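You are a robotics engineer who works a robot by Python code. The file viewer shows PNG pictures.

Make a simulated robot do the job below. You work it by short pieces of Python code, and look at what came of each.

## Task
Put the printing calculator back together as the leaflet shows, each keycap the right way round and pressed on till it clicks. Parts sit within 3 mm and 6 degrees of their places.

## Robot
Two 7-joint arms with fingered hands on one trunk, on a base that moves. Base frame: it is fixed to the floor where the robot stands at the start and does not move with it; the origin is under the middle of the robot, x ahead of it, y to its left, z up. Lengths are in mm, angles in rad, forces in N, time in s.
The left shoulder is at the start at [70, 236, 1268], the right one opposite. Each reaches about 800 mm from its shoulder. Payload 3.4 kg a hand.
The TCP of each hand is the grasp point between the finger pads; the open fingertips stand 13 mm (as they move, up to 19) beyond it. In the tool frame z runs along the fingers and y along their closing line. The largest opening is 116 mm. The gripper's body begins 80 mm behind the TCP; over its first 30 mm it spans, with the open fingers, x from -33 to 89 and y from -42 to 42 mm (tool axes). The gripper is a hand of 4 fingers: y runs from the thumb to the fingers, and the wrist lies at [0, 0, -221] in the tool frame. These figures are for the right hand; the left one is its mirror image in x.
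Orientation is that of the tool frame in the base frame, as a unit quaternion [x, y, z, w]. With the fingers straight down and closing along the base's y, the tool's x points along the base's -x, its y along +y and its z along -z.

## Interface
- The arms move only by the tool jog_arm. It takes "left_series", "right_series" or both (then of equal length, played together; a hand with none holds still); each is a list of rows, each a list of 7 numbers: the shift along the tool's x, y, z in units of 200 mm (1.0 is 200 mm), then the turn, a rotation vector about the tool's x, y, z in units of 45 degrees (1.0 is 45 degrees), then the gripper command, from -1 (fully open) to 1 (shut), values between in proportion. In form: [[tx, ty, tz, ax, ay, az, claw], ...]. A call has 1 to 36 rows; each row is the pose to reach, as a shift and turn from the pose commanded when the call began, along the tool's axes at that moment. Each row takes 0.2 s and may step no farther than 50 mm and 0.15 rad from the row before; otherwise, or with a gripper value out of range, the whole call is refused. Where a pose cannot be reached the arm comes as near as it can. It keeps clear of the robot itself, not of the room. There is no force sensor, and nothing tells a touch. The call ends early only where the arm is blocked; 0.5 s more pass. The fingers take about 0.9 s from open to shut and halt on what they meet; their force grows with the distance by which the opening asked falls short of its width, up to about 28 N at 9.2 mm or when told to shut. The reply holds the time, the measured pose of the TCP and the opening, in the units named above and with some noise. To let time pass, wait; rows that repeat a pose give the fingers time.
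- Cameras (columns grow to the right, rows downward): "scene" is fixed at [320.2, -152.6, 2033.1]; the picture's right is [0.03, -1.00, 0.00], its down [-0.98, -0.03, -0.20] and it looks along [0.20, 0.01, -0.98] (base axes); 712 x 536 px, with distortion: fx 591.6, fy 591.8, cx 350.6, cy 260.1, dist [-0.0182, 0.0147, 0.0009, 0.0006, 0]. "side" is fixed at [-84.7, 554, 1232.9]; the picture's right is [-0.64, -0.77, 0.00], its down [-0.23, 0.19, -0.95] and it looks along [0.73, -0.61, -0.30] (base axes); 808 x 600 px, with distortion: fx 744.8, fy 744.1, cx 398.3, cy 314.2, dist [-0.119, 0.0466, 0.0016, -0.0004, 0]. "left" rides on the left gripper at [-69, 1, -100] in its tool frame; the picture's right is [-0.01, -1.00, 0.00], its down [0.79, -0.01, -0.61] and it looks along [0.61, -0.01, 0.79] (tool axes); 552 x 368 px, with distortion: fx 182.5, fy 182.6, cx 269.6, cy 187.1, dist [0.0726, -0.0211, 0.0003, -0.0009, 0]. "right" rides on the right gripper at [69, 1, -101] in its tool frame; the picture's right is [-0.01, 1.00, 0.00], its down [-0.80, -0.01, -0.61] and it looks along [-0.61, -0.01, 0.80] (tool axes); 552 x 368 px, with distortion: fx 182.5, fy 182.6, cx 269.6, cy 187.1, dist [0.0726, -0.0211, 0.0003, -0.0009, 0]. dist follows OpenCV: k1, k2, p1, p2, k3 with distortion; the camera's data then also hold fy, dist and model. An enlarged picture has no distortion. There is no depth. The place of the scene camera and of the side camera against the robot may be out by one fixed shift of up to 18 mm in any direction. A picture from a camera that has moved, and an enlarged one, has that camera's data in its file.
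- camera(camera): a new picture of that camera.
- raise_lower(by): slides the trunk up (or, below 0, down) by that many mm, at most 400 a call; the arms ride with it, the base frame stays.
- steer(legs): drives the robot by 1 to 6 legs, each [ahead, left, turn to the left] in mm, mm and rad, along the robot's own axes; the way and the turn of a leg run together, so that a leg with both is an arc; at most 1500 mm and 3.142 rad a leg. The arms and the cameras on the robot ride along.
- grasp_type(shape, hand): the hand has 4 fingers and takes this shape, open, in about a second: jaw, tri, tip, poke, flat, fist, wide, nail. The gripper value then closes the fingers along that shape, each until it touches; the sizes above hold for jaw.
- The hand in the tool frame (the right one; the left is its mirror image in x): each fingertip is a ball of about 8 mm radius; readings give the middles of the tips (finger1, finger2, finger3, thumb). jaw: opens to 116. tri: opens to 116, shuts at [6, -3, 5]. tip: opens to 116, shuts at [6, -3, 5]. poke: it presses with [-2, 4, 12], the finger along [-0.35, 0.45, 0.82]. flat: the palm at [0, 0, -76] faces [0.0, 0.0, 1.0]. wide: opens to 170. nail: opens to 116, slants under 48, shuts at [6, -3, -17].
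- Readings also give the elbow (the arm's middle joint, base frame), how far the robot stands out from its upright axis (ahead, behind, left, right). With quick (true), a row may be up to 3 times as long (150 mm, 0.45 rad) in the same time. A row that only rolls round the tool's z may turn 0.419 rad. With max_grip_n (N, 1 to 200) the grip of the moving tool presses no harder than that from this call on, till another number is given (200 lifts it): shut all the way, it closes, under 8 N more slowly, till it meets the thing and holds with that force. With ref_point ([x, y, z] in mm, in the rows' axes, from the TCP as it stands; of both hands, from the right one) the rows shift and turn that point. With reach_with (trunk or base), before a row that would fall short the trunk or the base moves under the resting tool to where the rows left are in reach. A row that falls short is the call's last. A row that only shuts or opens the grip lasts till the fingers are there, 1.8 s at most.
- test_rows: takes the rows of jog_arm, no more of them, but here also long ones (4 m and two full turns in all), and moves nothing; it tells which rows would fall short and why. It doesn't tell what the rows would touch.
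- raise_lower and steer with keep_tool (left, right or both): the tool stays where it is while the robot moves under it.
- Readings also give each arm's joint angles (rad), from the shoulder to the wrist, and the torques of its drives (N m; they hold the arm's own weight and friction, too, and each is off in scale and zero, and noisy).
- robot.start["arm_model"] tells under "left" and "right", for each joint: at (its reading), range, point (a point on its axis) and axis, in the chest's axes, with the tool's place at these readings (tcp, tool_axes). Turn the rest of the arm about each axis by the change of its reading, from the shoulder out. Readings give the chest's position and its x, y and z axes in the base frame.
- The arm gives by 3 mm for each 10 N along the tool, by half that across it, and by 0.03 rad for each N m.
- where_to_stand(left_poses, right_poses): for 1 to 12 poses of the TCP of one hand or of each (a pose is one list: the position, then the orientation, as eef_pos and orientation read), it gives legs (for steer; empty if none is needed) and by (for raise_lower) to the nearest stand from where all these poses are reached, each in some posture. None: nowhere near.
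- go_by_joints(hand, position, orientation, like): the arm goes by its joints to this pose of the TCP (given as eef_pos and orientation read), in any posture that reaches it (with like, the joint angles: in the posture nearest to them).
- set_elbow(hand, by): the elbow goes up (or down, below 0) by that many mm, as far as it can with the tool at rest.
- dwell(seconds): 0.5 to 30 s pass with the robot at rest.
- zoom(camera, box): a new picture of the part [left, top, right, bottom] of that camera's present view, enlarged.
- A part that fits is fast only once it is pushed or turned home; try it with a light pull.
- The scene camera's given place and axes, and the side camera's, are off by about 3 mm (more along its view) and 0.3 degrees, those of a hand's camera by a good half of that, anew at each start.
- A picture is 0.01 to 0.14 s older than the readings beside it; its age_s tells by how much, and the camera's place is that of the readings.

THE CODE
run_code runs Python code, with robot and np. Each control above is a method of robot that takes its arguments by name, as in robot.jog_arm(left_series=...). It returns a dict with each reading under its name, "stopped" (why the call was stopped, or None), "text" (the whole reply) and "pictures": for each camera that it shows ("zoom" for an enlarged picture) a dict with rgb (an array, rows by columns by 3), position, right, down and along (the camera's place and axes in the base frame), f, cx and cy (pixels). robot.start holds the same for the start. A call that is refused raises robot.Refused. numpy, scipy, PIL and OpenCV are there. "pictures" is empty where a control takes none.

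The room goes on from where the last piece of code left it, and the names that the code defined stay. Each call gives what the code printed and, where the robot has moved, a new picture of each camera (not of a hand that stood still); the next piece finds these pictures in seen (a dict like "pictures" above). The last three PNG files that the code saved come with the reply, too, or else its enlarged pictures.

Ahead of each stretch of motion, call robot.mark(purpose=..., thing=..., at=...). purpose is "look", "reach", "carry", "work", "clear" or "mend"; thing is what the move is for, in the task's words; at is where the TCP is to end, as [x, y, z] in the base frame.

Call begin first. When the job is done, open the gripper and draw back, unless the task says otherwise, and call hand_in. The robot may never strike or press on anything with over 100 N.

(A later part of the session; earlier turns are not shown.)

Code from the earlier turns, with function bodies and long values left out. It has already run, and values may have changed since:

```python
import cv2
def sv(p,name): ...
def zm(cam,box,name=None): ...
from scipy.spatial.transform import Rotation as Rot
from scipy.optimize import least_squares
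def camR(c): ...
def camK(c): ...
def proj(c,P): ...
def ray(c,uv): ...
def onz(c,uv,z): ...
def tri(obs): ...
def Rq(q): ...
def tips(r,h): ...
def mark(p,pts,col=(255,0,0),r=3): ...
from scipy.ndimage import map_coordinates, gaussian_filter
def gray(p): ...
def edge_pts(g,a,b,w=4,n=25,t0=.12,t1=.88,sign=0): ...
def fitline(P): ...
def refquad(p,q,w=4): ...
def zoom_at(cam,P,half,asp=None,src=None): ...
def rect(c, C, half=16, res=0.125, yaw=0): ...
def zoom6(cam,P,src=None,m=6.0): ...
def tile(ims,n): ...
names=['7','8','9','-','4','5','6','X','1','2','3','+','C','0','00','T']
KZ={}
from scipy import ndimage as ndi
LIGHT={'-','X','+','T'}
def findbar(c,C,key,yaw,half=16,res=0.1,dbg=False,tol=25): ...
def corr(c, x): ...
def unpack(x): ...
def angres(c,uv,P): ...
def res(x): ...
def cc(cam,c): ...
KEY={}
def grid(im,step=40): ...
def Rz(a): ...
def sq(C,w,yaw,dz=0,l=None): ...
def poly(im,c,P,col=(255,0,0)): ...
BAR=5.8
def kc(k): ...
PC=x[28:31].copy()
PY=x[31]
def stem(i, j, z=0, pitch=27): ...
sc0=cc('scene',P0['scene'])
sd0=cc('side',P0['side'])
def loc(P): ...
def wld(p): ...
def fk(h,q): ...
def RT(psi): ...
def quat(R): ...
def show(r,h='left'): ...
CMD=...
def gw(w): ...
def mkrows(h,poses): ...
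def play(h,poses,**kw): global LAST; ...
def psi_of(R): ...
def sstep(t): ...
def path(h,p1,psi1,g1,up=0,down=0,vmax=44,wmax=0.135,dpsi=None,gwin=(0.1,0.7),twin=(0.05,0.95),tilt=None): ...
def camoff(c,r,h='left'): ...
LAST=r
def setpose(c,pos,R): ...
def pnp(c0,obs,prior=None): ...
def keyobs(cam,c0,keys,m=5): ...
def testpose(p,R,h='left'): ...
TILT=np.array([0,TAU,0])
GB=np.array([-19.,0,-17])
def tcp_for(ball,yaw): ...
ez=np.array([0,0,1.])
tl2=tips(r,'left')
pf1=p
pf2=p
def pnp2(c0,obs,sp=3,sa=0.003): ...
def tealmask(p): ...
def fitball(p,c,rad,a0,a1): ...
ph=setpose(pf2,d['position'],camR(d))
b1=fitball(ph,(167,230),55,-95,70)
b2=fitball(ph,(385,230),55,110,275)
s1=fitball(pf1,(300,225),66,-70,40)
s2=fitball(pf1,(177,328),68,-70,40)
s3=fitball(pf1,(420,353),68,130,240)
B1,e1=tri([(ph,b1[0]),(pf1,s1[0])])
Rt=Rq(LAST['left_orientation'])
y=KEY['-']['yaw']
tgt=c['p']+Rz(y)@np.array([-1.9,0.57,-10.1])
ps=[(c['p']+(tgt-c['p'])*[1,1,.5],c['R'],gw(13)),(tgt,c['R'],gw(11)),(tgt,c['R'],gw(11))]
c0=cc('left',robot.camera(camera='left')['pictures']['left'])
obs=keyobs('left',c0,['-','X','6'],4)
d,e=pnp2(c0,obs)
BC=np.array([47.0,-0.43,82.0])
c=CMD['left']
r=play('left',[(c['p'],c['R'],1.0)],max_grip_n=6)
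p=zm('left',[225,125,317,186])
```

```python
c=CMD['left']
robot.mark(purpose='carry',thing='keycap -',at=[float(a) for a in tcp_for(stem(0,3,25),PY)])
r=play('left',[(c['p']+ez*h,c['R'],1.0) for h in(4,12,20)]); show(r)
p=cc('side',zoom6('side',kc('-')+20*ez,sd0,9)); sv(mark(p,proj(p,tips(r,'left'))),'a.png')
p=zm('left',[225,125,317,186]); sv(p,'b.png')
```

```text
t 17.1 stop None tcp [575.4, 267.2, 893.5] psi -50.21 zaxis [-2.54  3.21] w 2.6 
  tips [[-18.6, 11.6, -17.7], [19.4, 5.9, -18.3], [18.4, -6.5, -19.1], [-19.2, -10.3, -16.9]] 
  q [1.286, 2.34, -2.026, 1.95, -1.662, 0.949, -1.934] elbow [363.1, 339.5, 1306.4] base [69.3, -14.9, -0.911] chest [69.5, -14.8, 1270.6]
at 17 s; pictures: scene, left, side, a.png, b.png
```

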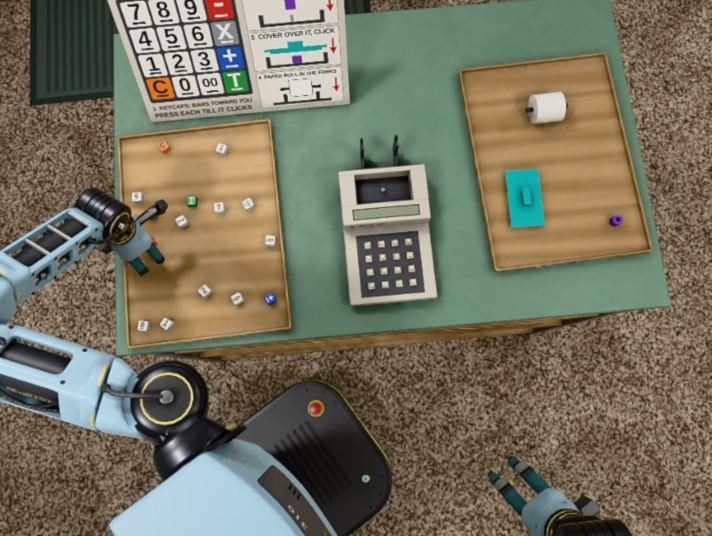

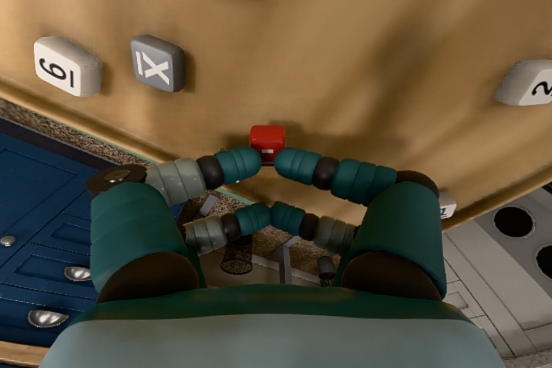

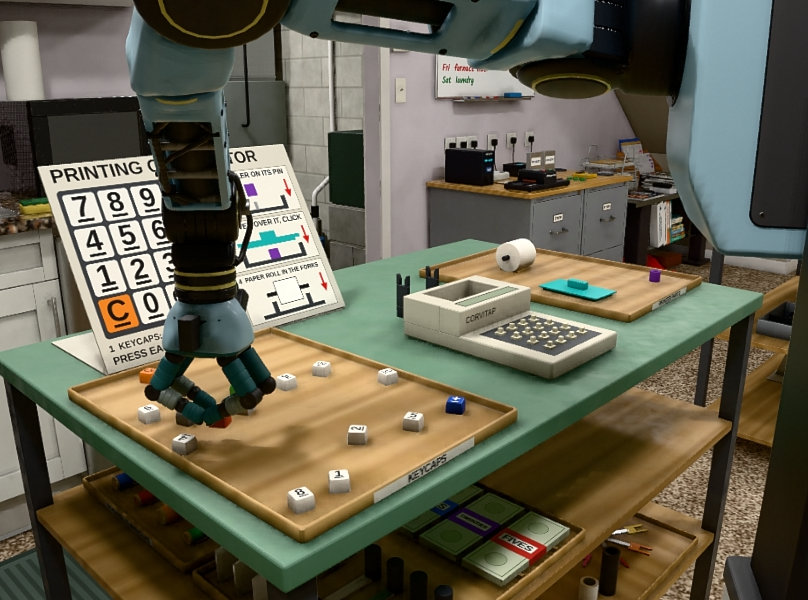

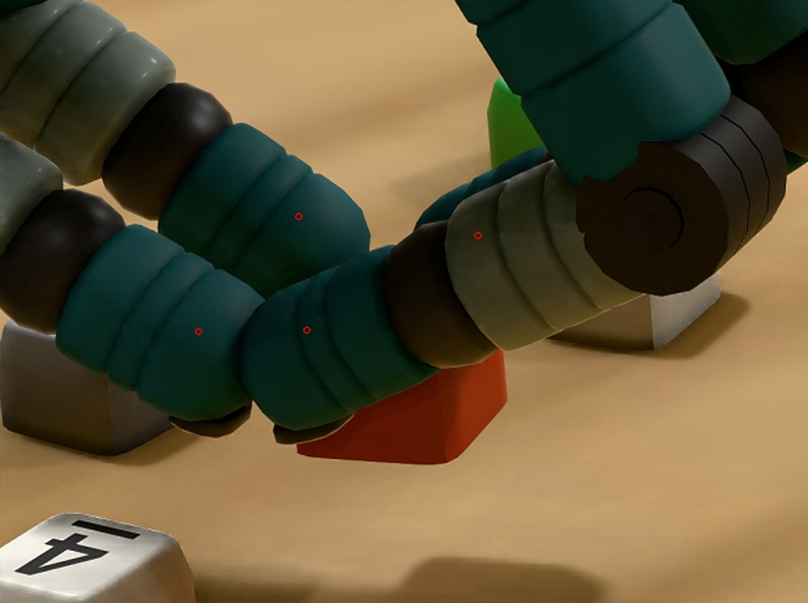

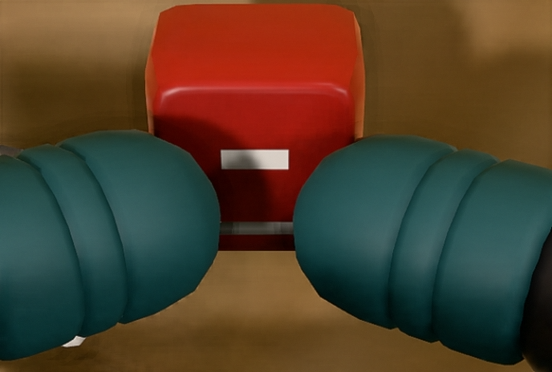

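```python
tgt=tcp_for(stem(0,3,16+14+7.8),PY)
ps=path('left',tgt,PY,1.0,up=50,down=70,tilt=TILT,twin=(0.05,0.85)); print(len(ps))
print(robot.test_rows(left_series=mkrows('left',ps))['text'].split('\n')[0])
r=play('left',ps); show(r); print(tgt)
p=cc('side',zoom6('side',stem(0,3,20),sd0,9)); sv(p,'a.png'); ps1=p
p=zm('left',[225,125,317,186]); sv(p,'b.png')
p=zm('left',[130,60,330,215]); sv(p,'c.png')
```

```text
15
every row is in reach
t 20.7 stop None tcp [582.9, -261.3, 908.3] psi 6.31 zaxis [-4.1  -0.46] w 0.0 
  tips [[-19.0, 6.7, -18.9], [18.9, 5.3, -18.1], [18.5, -6.3, -18.2], [-19.3, -5.6, -17.5]] 
  q [1.361, 0.841, -1.691, 1.466, -1.614, 1.274, 0.08] elbow [564.9, 31.9, 1222.0] base [69.3, -14.8, -0.911] chest [70.0, -16.6, 1265.8]
[ 582.19 -260.2   908.95]
at 21 s; pictures: scene, left, side, a.png, b.png, c.png
```

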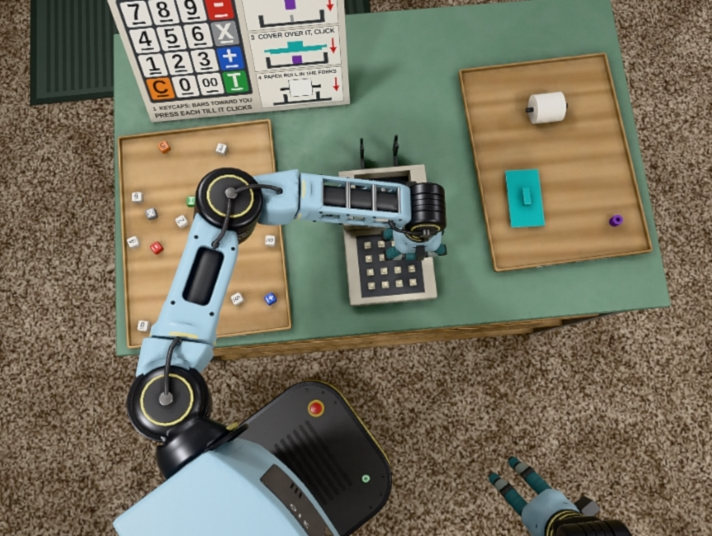

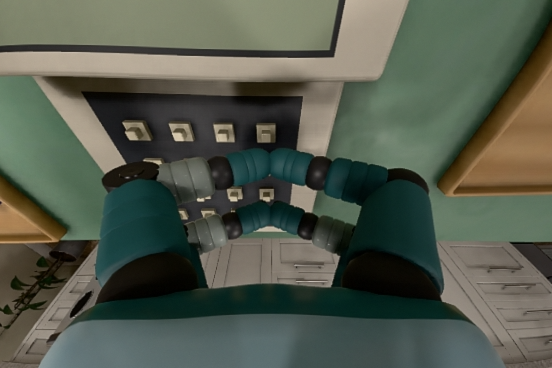

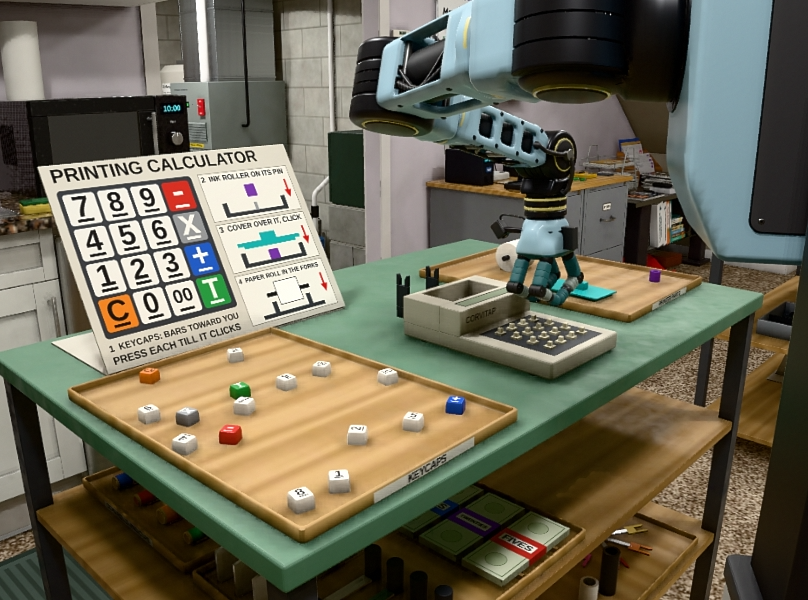

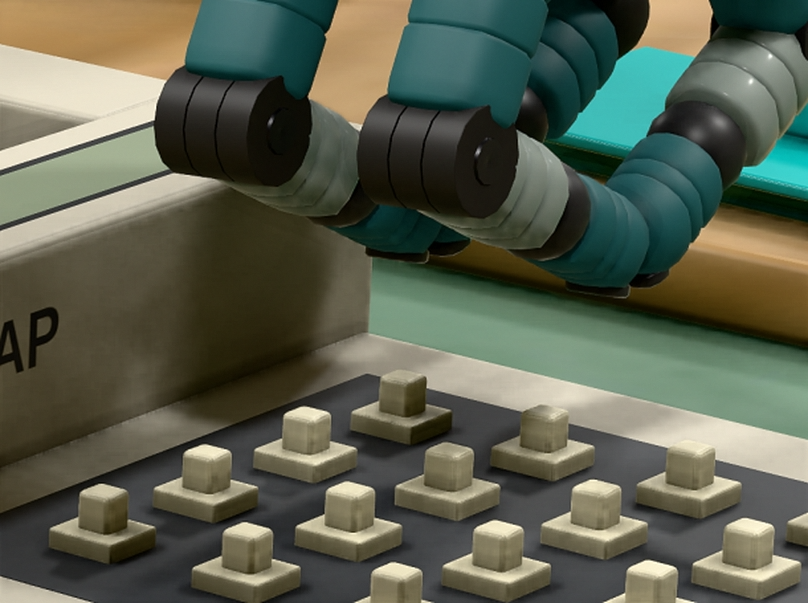

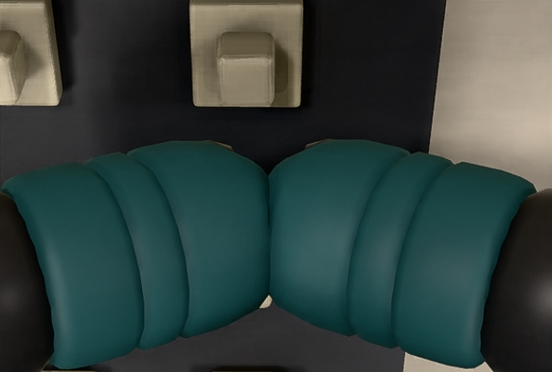

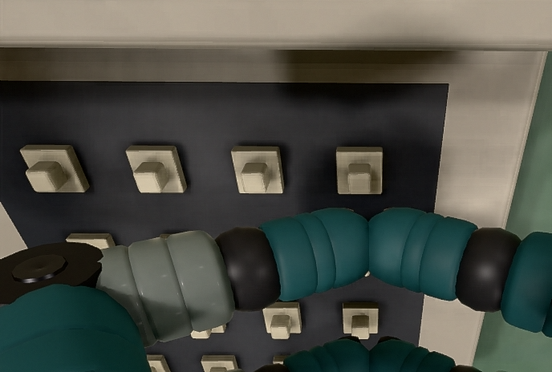

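```python
def measure_key(k,guess=None,yaw=None,cams=('scene','side'),z=None,tol=30):
    out=[]
    C=np.array(kc(k) if guess is None else guess,float); y=KEY[k]['yaw'] if yaw is None else yaw
    for cam in cams:
        c=cc(cam,zoom6(cam,C,{'scene':sc0,'side':sd0}[cam])); b=findbar(c,C,k,y,tol=tol)
        print(cam,None if b is None else (b[0],round(np.degrees(b[1]),1)))
        if b: out.append((c,b))
    return out
g=onz(sc0,(156.5,247),879.1)[0]; print(g)
c=cc('scene',zoom6('scene',g,sc0)); sv(rect(c,g,half=60,res=.2),'a.png')
o=measure_key('-',g)
# top view of the whole tray at rim height
zt1=cc('scene',zm('scene',[110,110,300,360]))
sv(rect(zt1,[620,150,874],half=250,res=0.5),'b.png')
```

```text
[582.55 242.37 879.1 ]
scene (array([578.74, 249.11, 879.1 ]), np.float64(-49.9))
side (array([578.74, 249.24, 879.1 ]), np.float64(-50.1))
at 21 s; pictures: a.png, b.png
```

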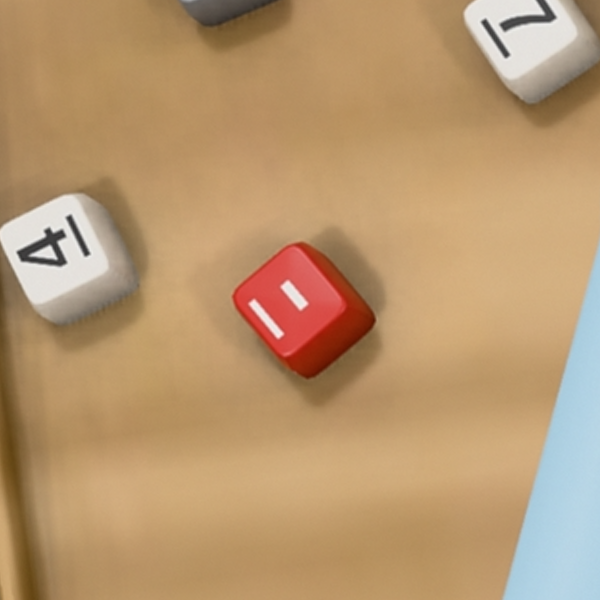

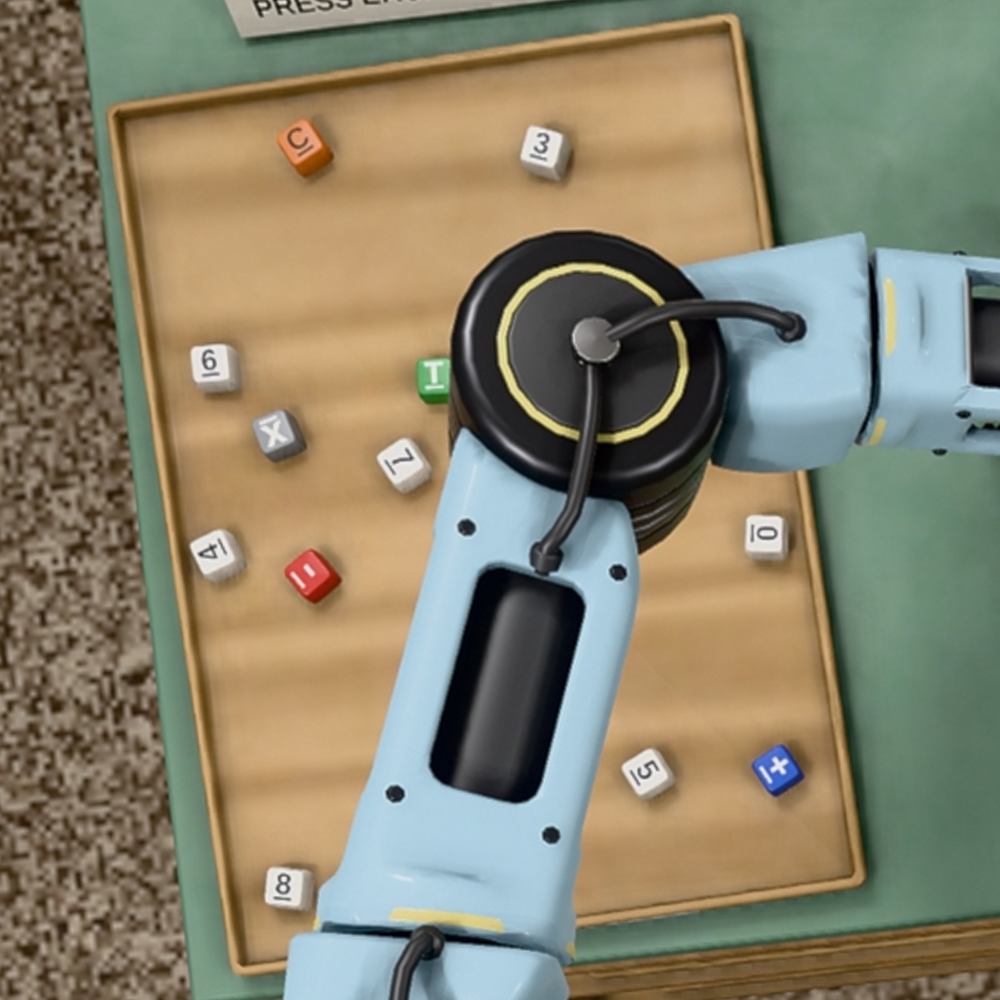

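```python
KEY['-']['bar']=np.array([578.74,249.18,879.08]); KEY['-']['yaw']=np.radians(-50.0)
SLOT={k:(i//4,i%4) for i,k in enumerate(names)}
PITCH=27.07
def stem(i,j,z=0): return PC+Rz(PY)@np.array([(1.5-i)*PITCH,(1.5-j)*PITCH,z])
PLACED={}
MOUNT_P=np.array([-66.6,1.0,-98.6])
_a=np.array([60.7,-0.38,79.45]); _a/=np.linalg.norm(_a); _r=np.array([-0.7,-100,0.07]); _r-=_a*(_a@_r); _r/=np.linalg.norm(_r)
MOUNT_R=np.array([_r,np.cross(_a,_r),_a])     # camera axes in the tool frame
def camfrom(r,raw):
    R=Rq(r['left_orientation']); return setpose(raw,np.array(r['left_eef_pos'])+R@MOUNT_P,MOUNT_R@R.T)
def toolfrom(c):
    R=camR(c).T@MOUNT_R; return c['position']-R@MOUNT_P,R
from scipy.spatial import ConvexHull
def pad_samples(c):
    """points on bright/dark outlines: (P, tangent); """
    S=[]; h=62.15; Q=[wld([h,h,0]),wld([h,-h,0]),wld([-h,-h,0]),wld([-h,h,0])]
    for i in range(4):
        a,b=Q[i],Q[(i+1)%4]; t=(b-a)/np.linalg.norm(b-a)
        for s in np.linspace(.03,.97,40): S.append((a+(b-a)*s,t,wld([0,0,0]),-1,0))
    used={SLOT[k] for k in PLACED}
    for i in range(4):
        for j in range(4):
            if (i,j) in used: continue
            V=np.r_[sq(stem(i,j),12,PY,0),sq(stem(i,j),11.8,PY,2.9)]
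            if np.any((V-c['position'])@c['along']<20): continue
            u=(V-c['position'])@camR(c).T; u=u[:,:2]/u[:,2:]
            hv=ConvexHull(u).vertices
            for a,b in zip(hv,np.roll(hv,-1)):
                if (a<4)!=(b<4): continue
                t=(V[b]-V[a])/np.linalg.norm(V[b]-V[a])
                for s in(.2,.35,.5,.65,.8): S.append((V[a]+(V[b]-V[a])*s,t,stem(i,j,1.5),1,1))
    return S
def edge_obs(z,S,wmm):
    rgb=z['rgb'].astype(float); g=gaussian_filter(gray(z),.7); H,W=g.shape; out=[]
    for P,t,Cn,sg,kind in S:
        dep=(P-z['position'])@z['along']
        if dep<20: continue
        u,u2,uc=proj(z,[P,P+t*.5,P+(Cn-P)*.02]); d=(u2-u)/np.linalg.norm(u2-u); n=np.array([-d[1],d[0]])
        if n@(uc-u)<0: n=-n
        n=n*sg  # towards the bright side
        w=max(2.5,wmm*z['f']/dep); m=w+4
        if not(m<u[0]<W-m and m<u[1]<H-m): continue
        s=np.arange(-w,w+.01,.25)
        pr=np.mean([map_coordinates(g,[u[1]+n[1]*s+d[1]*k,u[0]+n[0]*s+d[0]*k],order=1) for k in(-1,0,1)],0)
        gr=np.gradient(pr); i=gr.argmax()
        if not 0<i<len(s)-1: continue
        e=u+n*(s[i]+.25*(gr[i-1]-gr[i+1])/(2*(gr[i-1]-2*gr[i]+gr[i+1])-1e-9))
        eb=np.round(e+n*3).astype(int); ed=np.round(e-n*3).astype(int); cb=rgb[eb[1],eb[0]]; cd=rgb[ed[1],ed[0]]
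        if cb.mean()<cd.mean()*1.5+8: continue
        if not(cb[0]>=cb[1]*.98 and cb[0]<cb[1]*1.35 and cb[2]<cb[1]): continue      # beige
        if cd.mean()>95 or cd[1]>cd[0]*1.25+4 or cd[0]>cd[2]*1.25+5: continue            # dark grey
        out.append((z,e,P,t,kind))
    return out
def fitcam(c0,E,Bo,sp=2.0,sa=0.002):
    Rc=camR(c0)
    if E:
        De=np.array([ray(z,e)[0]@camR(z).T for z,e,P,t,k in E]); Pe=np.array([o[2] for o in E]); Te=np.array([o[3] for o in E]); we=np.array([1/.25 if o[4]==0 else 1/.35 for o in E])
    if Bo:
        Db=np.array([ray(z,e)[0]@camR(z).T for z,e,P in Bo]); Pb=np.array([o[2] for o in Bo])
    def f(v):
        d=corr(c0,v); R=camR(d); r=[]
        if E:
            n=np.cross(De@R,Te); n/=np.linalg.norm(n,axis=1)[:,None]; e=np.sum(n*(Pe-d['position']),1)
            r.append(we*np.sign(e)*.2*np.sqrt(np.log1p((e/.2)**2)))
        if Bo:
            D=Db@R; V=Pb-d['position']; r.append(((V-D*np.sum(V*D,1)[:,None])/.07).ravel())
        r+= [v[:3]/sp,v[3:]/sa]
        return np.concatenate(r)
    s=least_squares(f,np.zeros(6),x_scale=[1,1,1,.01,.01,.01]); return corr(c0,s.x),s
def locate_pad(r,dbg=None):
    raw=robot.camera(camera='left')['pictures']['left']; c0=camfrom(r,raw)
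    u=proj(c0,sq(PC,126,PY)); boxes=[[20,10,220,190],[176,10,376,190],[332,10,532,190],[170,130,370,270]]
    Zs=[zm('left',b) for b in boxes]; d=c0; Bo=[]
    for k,v in PLACED.items():
        uu=proj(c0,v['bar'])[0]
        if 15<uu[0]<537 and 12<uu[1]<135:
            z=setpose(zoom6('left',v['bar'],c0,4),c0['position'],camR(c0))
            b=findbar(z,v['bar']+BAR*np.array([np.cos(v['yaw']),np.sin(v['yaw']),0]),k,v['yaw'],half=12,tol=8)
            if b and np.linalg.norm(b[0]-v['bar'])<4 and abs(b[2]-9)<.5: Bo.append((z,proj(z,b[0])[0],v['bar']))
    if Bo: d,s=fitcam(c0,[],Bo)
    for w in((1.0,.5) if len(Bo)>1 else (3,1.2,.5)):
        S=pad_samples(d); E=[]
        for z in Zs: E+=edge_obs(setpose(z,d['position'],camR(d)),S,w)
        d,s=fitcam(c0,E,Bo)
    sd=np.sqrt(np.diag(np.linalg.inv(s.jac.T@s.jac)))
    print('pad fit: edges',len(E),'bars',len(Bo),'rms %.2f'%np.sqrt(np.mean(s.fun**2)),'corr',s.x[:3],np.degrees(s.x[3:]),'sd',sd[:3])
    if dbg:
        ims=[]
        for z in Zs:
            z2=setpose(z,d['position'],camR(d)); P=[o[2] for o in E if o[0]['rgb'] is z['rgb']]
            im=mark(z2,proj(z2,P),r=1) if P else z2['rgb']; ims.append(cv2.resize(im,(552,372)))
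        sv(tile(ims,2),dbg)
    return d
d=locate_pad(LAST,'a.png'); p,R=toolfrom(d); print(p,LAST['left_eef_pos'],CMD['left']['p'],np.degrees(psi_of(R)))
```

```text
pad fit: edges 297 bars 0 rms 0.31 corr [2.14 0.85 0.15] [ 0.06 -0.   -0.08] sd [0.19 0.2  0.11]
[ 582.52 -263.48  908.67] [582.9, -261.3, 908.3] [ 582.19 -260.2   908.95] 6.368234095856561
at 21 s; pictures: a.png
```

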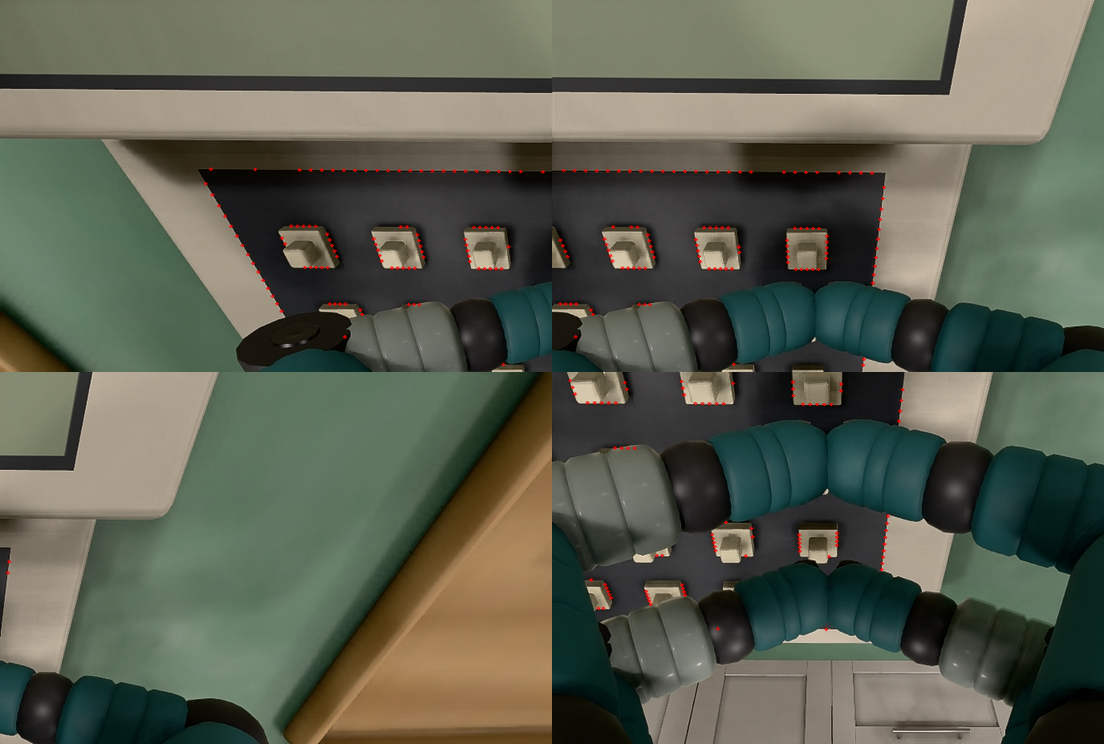

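```python
TRAYC=np.array([[430.5,-30.1],[859.0,30.7]])
im_pts=np.array([(114,110),(732,21),(858,880),(236,969)],float)   # rim corners in the top view
RIM=np.c_[620-(im_pts[:,1]-499.5)*.5,150-(im_pts[:,0]-499.5)*.5]
def tiltv(t): return np.array([0,np.radians(t),0])
def Rof(yaw,t): return RT(yaw)@Rot.from_rotvec(tiltv(t)).as_matrix()
def tcp_for(ball,yaw,t): return np.array(ball,float)-Rof(yaw,t)@GB
def finger_pts(yb,xs=(-19,19)):
    ph=np.radians(57); out=[]
    for x in xs:
        for s in(1,-1):
            ax=np.array([0,s*np.sin(ph),-np.cos(ph)]); b=np.array([x,s*yb,-17.3])
            for l in np.arange(0,50,3): out.append(np.r_[b+ax*l,8.2 if l<42 else 11])
            for dx in(-3,0,3): out.append(np.r_[b+[dx,-s*2.2,9.0],1.0])
    return np.array(out)
def capdist(P,C,yaw):
    q=np.abs((P-C)@Rz(yaw)*[1,1,0])[:,:2]; dz=P[:,2]-C[2]; hw=np.clip(8.7-dz*.3,8.7,10)
    return np.linalg.norm(np.c_[np.maximum(q-hw[:,None],0),np.maximum(dz,0)],axis=1)
def clearance(k,t,others,h=0.5):
    y=KEY[k]['yaw']; R=Rof(y,t); p=tcp_for(kc(k)+ez*h,y,t)
    F=np.r_[finger_pts(20.5),finger_pts(13,(19,)),finger_pts(6,(19,))]; P=p+F[:,:3]@R.T; res={}
    for o in others:
        if o!=k: res[o]=(capdist(P,kc(o),KEY[o]['yaw'])-F[:,3]).min()
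    dm=99
    for i in range(4):
        a,b=RIM[i],RIM[(i+1)%4]; tt=(b-a)/np.linalg.norm(b-a); dl=np.abs((P[:,:2]-a)@np.array([-tt[1],tt[0]]))
        dm=min(dm,(np.hypot(np.maximum(dl-3,0),np.maximum(P[:,2]-875.5,0))-F[:,3]).min())
    res['rim']=dm; m=min(res,key=res.get); return m,round(res[m],1)
ORDER=['-','8','7','9','6','4','X','5','+','1','3','2','T','0','C','00']
for n,k in enumerate(ORDER): print(k,[(t,clearance(k,t,ORDER[n:])) for t in(5,10,15,20)])
```

```text
- [(5, ('4', np.float64(1.2))), (10, ('4', np.float64(3.8))), (15, ('4', np.float64(6.4))), (20, ('4', np.float64(8.9)))]
8 [(5, ('rim', np.float64(-1.0))), (10, ('rim', np.float64(0.0))), (15, ('rim', np.float64(0.0))), (20, ('1', np.float64(-0.3)))]
7 [(5, ('X', np.float64(4.4))), (10, ('X', np.float64(7.2))), (15, ('X', np.float64(9.9))), (20, ('X', np.float64(12.6)))]
9 [(5, ('00', np.float64(7.5))), (10, ('00', np.float64(7.2))), (15, ('00', np.float64(6.8))), (20, ('00', np.float64(6.5)))]
6 [(5, ('X', np.float64(-4.1))), (10, ('X', np.float64(-1.0))), (15, ('rim', np.float64(-0.2))), (20, ('rim', np.float64(-0.3)))]
4 [(5, ('rim', np.float64(2.4))), (10, ('rim', np.float64(2.3))), (15, ('rim', np.float64(2.1))), (20, ('rim', np.float64(2.0)))]
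X [(5, ('rim', np.float64(12.4))), (10, ('rim', np.float64(15.0))), (15, ('rim', np.float64(14.9))), (20, ('rim', np.float64(14.8)))]
5 [(5, ('2', np.float64(5.6))), (10, ('2', np.float64(8.3))), (15, ('2', np.float64(11.1))), (20, ('2', np.float64(13.8)))]
+ [(5, ('rim', np.float64(10.9))), (10, ('rim', np.float64(10.4))), (15, ('rim', np.float64(9.8))), (20, ('rim', np.float64(9.2)))]
1 [(5, ('rim', np.float64(-1.0))), (10, ('rim', np.float64(0.6))), (15, ('rim', np.float64(3.7))), (20, ('rim', np.float64(6.9)))]
3 [(5, ('rim', np.float64(24.6))), (10, ('rim', np.float64(23.2))), (15, ('rim', np.float64(21.8))), (20, ('rim', np.float64(20.3)))]
2 [(5, ('rim', np.float64(28.8))), (10, ('rim', np.float64(32.3))), (15, ('rim', np.float64(35.8))), (20, ('rim', np.float64(39.3)))]
T [(5, ('00', np.float64(39.9))), (10, ('00', np.float64(40.2))), (15, ('00', np.float64(40.5))), (20, ('00', np.float64(40.7)))]
0 [(5, ('rim', np.float64(6.7))), (10, ('rim', np.float64(6.6))), (15, ('rim', np.float64(6.4))), (20, ('rim', np.float64(6.1)))]
C [(5, ('rim', np.float64(9.6))), (10, ('rim', np.float64(9.1))), (15, ('rim', np.float64(8.7))), (20, ('rim', np.float64(8.1)))]
00 [(5, ('rim', np.float64(30.8))), (10, ('rim', np.float64(29.2))), (15, ('rim', np.float64(27.6))), (20, ('rim', np.float64(25.9)))]
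at 21 s; pictures: none, as the robot has not moved
```

```python
OFF={'tray':np.array([0.85,-1.9,-1.8]),'pad':np.array([0.3,-3.3,-0.3])}
BC=np.array([47.3,-0.5,81.6])
MOUNT_P=GB-BC
def ballpos(c): 
    p,R=toolfrom(c); return p+R@GB
def fwd(y): return np.array([np.cos(y),np.sin(y),0])
def locate_tray(r,skip=()):
    raw=robot.camera(camera='left')['pictures']['left']; c0=camfrom(r,raw); Bo=[]; used=[]
    for k in names:
        if k in PLACED or k in skip: continue
        if (kc(k)-c0['position'])@c0['along']<30: continue
        q=(kc(k)-c0['position'])@camR(c0).T
        if abs(q[0]/q[2])>1.5 or abs(q[1]/q[2])>1.1: continue
        uu=proj(c0,kc(k))[0]
        if not(15<uu[0]<537 and 12<uu[1]<215): continue
        z=setpose(zoom6('left',kc(k),c0,5),c0['position'],camR(c0))
        b=findbar(z,kc(k),k,KEY[k]['yaw'],half=14,tol=8)
        if b and np.linalg.norm(b[0]-KEY[k]['bar'])<5 and abs(b[2]-9)<.55: Bo.append((z,proj(z,b[0])[0],KEY[k]['bar'])); used.append((k,round(b[2],2),round(np.degrees(b[1]-KEY[k]['yaw']),1)))
    d,s=fitcam(c0,[],Bo,sp=np.array([2,2,2.]) if len(Bo)>1 else 1.0)
    print('tray fit',[(a,float(b),float(c)) for a,b,c in used],'rms %.2f'%np.sqrt(np.mean(s.fun**2)),'corr',s.x[:3],np.degrees(s.x[3:]))
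    return d
HOV=13.0
def reach_key(k,t,w=25,h=0.5,purpose='reach',dpsi=None,up=60,down=60):
    y=KEY[k]['yaw']; tgt=tcp_for(kc(k)+ez*(h+HOV),y,t)-OFF['tray']
    robot.mark(purpose=purpose,thing='keycap '+k,at=[float(a) for a in tgt-HOV*ez])
    ps=path('left',tgt,y,gw(w),up=up,down=down,tilt=tiltv(t),twin=(0.1,0.9),dpsi=dpsi)
    tx=robot.test_rows(left_series=mkrows('left',ps))['text'].split('\n')[0]
    assert tx.startswith('every'),tx
    r=play('left',ps); show(r)
    d=locate_tray(r); p,R=toolfrom(d); e=(ballpos(d)-kc(k))@Rz(y)
    print('offset',p-CMD['left']['p'],'ball rel key',e,'yaw err %.2f'%np.degrees(psi_of(R)-y))
    return d
d=reach_key('-',8,purpose='mend')
p=zm('left',[215,110,327,186]); sv(p,'b.png')
```

```text
t 24.2 stop None tcp [568.8, 260.5, 880.3] psi -49.68 zaxis [-5.45  6.18] w 23.9 
  tips [[-18.8, 19.7, -17.3], [18.9, 19.6, -16.9], [19.3, -19.8, -17.1], [-18.7, -19.8, -17.0]] 
  q [1.25, 2.258, -2.04, 1.939, -1.682, 0.963, -1.841] elbow [385.8, 331.5, 1306.4] base [69.3, -14.9, -0.911] chest [69.4, -15.3, 1270.2]
tray fit [('X', 9.13, -0.2)] rms 0.39 corr [-0.29  1.02  0.36] [-0.02  0.   -0.02]
offset [ 0.36 -1.41  0.62] ball rel key [-0.62  0.11 15.81] yaw err 0.34
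at 24 s; pictures: scene, left, side, b.png
```

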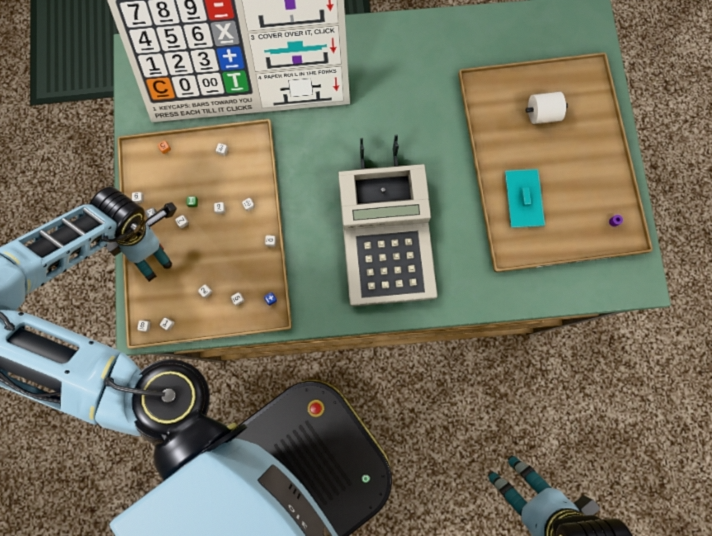

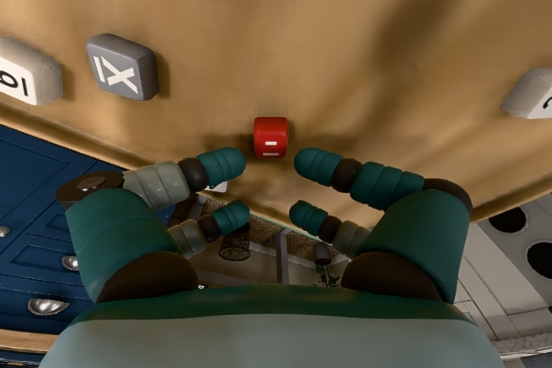

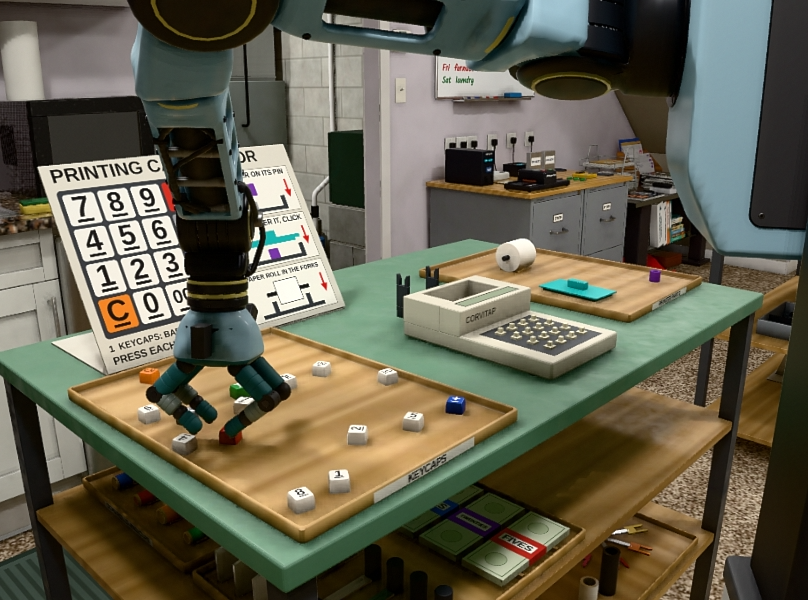

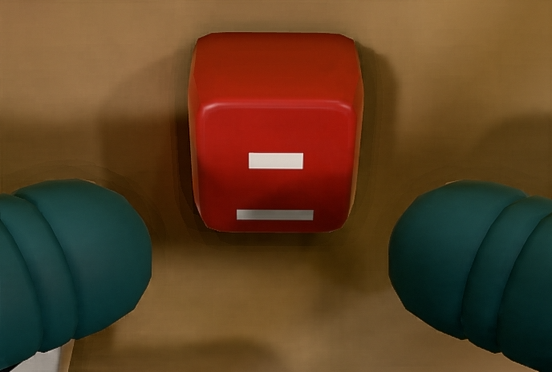

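```python
def sig(im,key):
    im=im.astype(float)
    if key in('-','+','T'): return (im.min(2)+4)/(im.max(2)+4)
    if key=='X': return np.log(im.mean(2)+10)
    return -np.log(im.max(2)+30)
def findbar(c,C,key,yaw,half=16,res=0.1,dbg=False,tol=25):
    im=rect(c,C,half,res,yaw); n=im.shape[0]
    g=gaussian_filter(sig(im,key),0.8); k=int(3.0/res)|1
    th=cv2.morphologyEx(g,cv2.MORPH_TOPHAT,cv2.getStructuringElement(cv2.MORPH_ELLIPSE,(k,k)))
    m0=int(n/2-9/res); top=np.percentile(th[m0:n-m0,m0:n-m0],98); best=None
    for frac in (0.5,0.62,0.4,0.75,0.3,0.22):
        lab,m=ndi.label(th>top*frac); ar=np.bincount(lab.ravel())*res*res
        for i in np.nonzero((ar>6)&(ar<24))[0]:
            if i==0: continue
            yy,xx=np.nonzero(lab==i); P=(np.c_[xx,yy]-(n-1)/2)*res; w,v=np.linalg.eigh(np.cov(P.T))
            Lh,Wd=np.sqrt(12*w[1]),np.sqrt(12*w[0]); ang=np.arctan(v[1,1]/(v[0,1]+1e-9)); mu=P.mean(0)
            if 7.6<Lh<10.6 and 0.7<Wd<2.2 and abs(np.degrees(ang))<tol and ar[i]/(Lh*Wd)>0.85 and mu[1]>0:
                if best is None or mu[1]>best[0][1]+0.8: best=(mu,ang,Lh,Wd)
    if best is None: return None
    mu,ang,Lh,Wd=best; gl=gaussian_filter(gray(im),0.7)*(1 if key in LIGHT else -1)
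    for it in range(2):
        t=np.array([np.cos(ang),np.sin(ang)]); nn=np.array([-t[1],t[0]]); px=lambda a,b:(mu+a*t+b*nn)/res+(n-1)/2
        E1=edge_pts(gl,px(-4,-Wd/2),px(4,-Wd/2),5,30,0,1,1); E2=edge_pts(gl,px(4,Wd/2),px(-4,Wd/2),5,30,0,1,1)
        E3=edge_pts(gl,px(Lh/2,-.3),px(Lh/2,.3),6,4,0,1,1); E4=edge_pts(gl,px(-Lh/2,.3),px(-Lh/2,-.3),6,4,0,1,1)
        if min(len(E1),len(E2))<10 or min(len(E3),len(E4))<2: return None
        lc=lambda E:np.c_[((E-(n-1)/2)*res-mu)@t,((E-(n-1)/2)*res-mu)@nn]
        f1=np.polyfit(*lc(E1).T,1); f2=np.polyfit(*lc(E2).T,1); a3=np.median(lc(E3)[:,0]); a4=np.median(lc(E4)[:,0])
        mu=mu+t*(a3+a4)/2+nn*(f1[1]+f2[1])/2; ang+=np.arctan((f1[0]+f2[0])/2); Lh=a3-a4; Wd=f2[1]-f1[1]
    ex=fwd(yaw); ey=np.array([-ex[1],ex[0],0])
    return np.array(C,float)-mu[1]*ex-mu[0]*ey,yaw-ang,Lh,Wd
for k in names:
    s=k
    for cam in('scene','side','left'):
        if KZ[k][cam] is None or k=='-': continue
        b=findbar(cc(cam,KZ[k][cam]),kc(k),k,KEY[k]['yaw'])
        s+=' | --' if b is None else ' | %s %.1f L%.2f W%.2f'%((b[0]-KEY[k]['bar'])[:2],np.degrees(b[1]-KEY[k]['yaw']),b[2],b[3])
    print(s)
d=locate_tray(LAST); p,R=toolfrom(d); y=KEY['-']['yaw']
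print('offset',p-CMD['left']['p'],'ball rel key',(ballpos(d)-kc('-'))@Rz(y),'yaw err %.2f'%np.degrees(psi_of(R)-y))
sv(LAST_IM:=zm('left',[215,110,327,186])['rgb'],'b.png')
```

```text
7 | [-0.08  0.03] -0.0 L8.90 W1.24 | [ 0.14 -0.05] 0.1 L8.98 W1.21 | [-5.    3.02] -0.2 L11.07 W1.26
8 | [-0.18 -0.03] -0.0 L8.90 W1.23 | [ 0.09 -0.07] -0.0 L9.01 W1.35 | [-0.04  0.1 ] -0.0 L9.06 W1.27
9 | [-0.04 -0.05] -0.1 L8.90 W1.21 | [-0.25  0.09] 0.1 L8.89 W1.18
-
4 | -- | [-0.08  0.08] -0.1 L8.95 W1.28 | [ 0.1  -0.01] -0.1 L8.97 W1.31
5 | [-0.14 -0.03] -0.1 L8.89 W1.21 | [-0.09  0.13] 0.3 L8.97 W1.21 | [ 0.05 -0.04] 0.3 L8.91 W1.27
6 | [-0.13 -0.05] 0.2 L8.86 W1.18 | [-0.03  0.02] -0.2 L8.94 W1.16
X | [-0.12 -0.06] -0.0 L9.23 W1.59 | [-0.05  0.05] -0.1 L9.30 W1.63
1 | [-0.1  -0.12] -0.2 L8.90 W1.22 | [-0.03  0.05] 0.1 L9.01 W1.31 | [-0.06  0.11] -0.1 L8.99 W1.28
2 | [-0.1  -0.07] 0.1 L8.86 W1.21 | [0.01 0.02] -0.1 L8.88 W1.32 | [0.   0.01] -0.1 L8.97 W1.28
3 | [-0.08 -0.05] 0.2 L8.90 W1.24 | [-0.09  0.05] -0.1 L8.98 W1.18
+ | [-0.07 -0.05] -0.0 L9.28 W1.61 | [-0.05  0.1 ] 0.1 L9.25 W1.67 | [-0.01 -0.04] 0.2 L9.26 W1.57
C | [-0.07 -0.01] 0.1 L8.93 W1.22 | [-0.13 -0.01] -0.3 L9.12 W1.27
0 | [-0.02 -0.03] -0.1 L8.83 W1.24 | [-0.11  0.14] -0.0 L8.83 W1.24 | [ 0.02 -0.08] -0.0 L8.99 W1.29
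00 | [-0.05  0.01] -0.0 L8.92 W1.21 | [-0.08  0.03] 0.0 L8.96 W1.10
T | [-0.08 -0.05] -0.1 L9.23 W1.62 | [ 0.02 -0.09] -0.1 L9.20 W1.64
tray fit [('-', 9.12, 0.2), ('X', 9.14, -0.2)] rms 0.23 corr [-0.72  0.84  0.83] [-0.02 -0.01  0.03]
offset [ 0.57 -0.97  0.15] ball rel key [-0.83  0.54 15.34] yaw err 0.29
at 24 s; pictures: b.png
```

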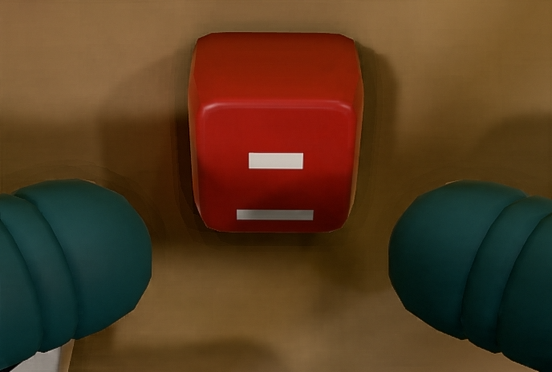

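```python
def grab(k,d,h=0.5,N=3,lift=0):
    c=CMD['left']; dl=kc(k)+ez*h-ballpos(d); tgt=c['p']+dl
    ps=[(c['p']+dl*[1,1,.3],c['R'],c['g']),(c['p']+dl*[1,1,.8],c['R'],c['g']),(tgt,c['R'],c['g']),(tgt,c['R'],1.0)]
    r=play('left',ps,max_grip_n=N); return r
def heldpx():
    p=zm('left',[225,115,317,176]); return p
r=grab('-',d); show(r)
d=locate_tray(r,skip=()); print('ball rel key',(ballpos(d)-kc('-'))@Rz(y))
h0=heldpx()
c=CMD['left']
robot.mark(purpose='carry',thing='keycap -',at=[float(a) for a in tcp_for(stem(0,3,18),PY,8)])
r=play('left',[(c['p']+ez*5,c['R'],1.0)]); show(r); h1=heldpx()
r=robot.dwell(seconds=3); show(r); h2=heldpx()
sv(tile([h0['rgb'],h1['rgb'],h2['rgb']],2),'a.png')
p=cc('side',zoom6('side',kc('-')+5*ez,sd0,9)); sv(p,'b.png')
```

```text
t 26.2 stop None tcp [569.7, 260.3, 866.0] psi -49.68 zaxis [-5.35  6.13] w 10.8 
  tips [[-18.6, 17.3, -18.4], [19.1, 6.7, -16.9], [19.4, -6.7, -17.5], [-18.9, -16.3, -15.7]] 
  q [1.258, 2.211, -2.089, 1.904, -1.693, 0.92, -1.824] elbow [394.2, 331.2, 1301.9] base [69.3, -14.9, -0.911] chest [69.2, -15.1, 1270.1]
tray fit [('-', 9.28, 0.1), ('4', 9.24, -0.1), ('X', 9.31, -0.2)] rms 3.56 corr [ 0.59 -0.19  0.55] [ 0.18 -0.12 -0.06]
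ball rel key [ 1.07 -0.01  0.35]
t 27.0 stop None tcp [569.3, 259.8, 869.6] psi -49.68 zaxis [-5.35  6.13] w 10.7 
  tips [[-19.5, 16.0, -17.7], [19.3, 6.9, -19.4], [18.5, -7.4, -18.7], [-18.9, -14.4, -17.8]] 
  q [1.281, 2.227, -2.089, 1.911, -1.702, 0.944, -1.829] elbow [390.1, 330.5, 1300.1] base [69.3, -14.9, -0.911] chest [69.3, -13.9, 1271.9]
t 30.0 stop None tcp [569.4, 259.6, 869.9] psi -49.68 zaxis [-5.35  6.13] w 10.7 
  tips [[-19.5, 16.0, -17.7], [19.3, 6.9, -19.4], [18.5, -7.4, -18.7], [-18.9, -14.4, -17.8]] 
  q [1.281, 2.229, -2.087, 1.913, -1.702, 0.946, -1.829] elbow [390.1, 330.5, 1300.1] base [69.3, -14.9, -0.911] chest [69.4, -13.9, 1271.9]
at 30 s; pictures: scene, left, side, a.png, b.png
```

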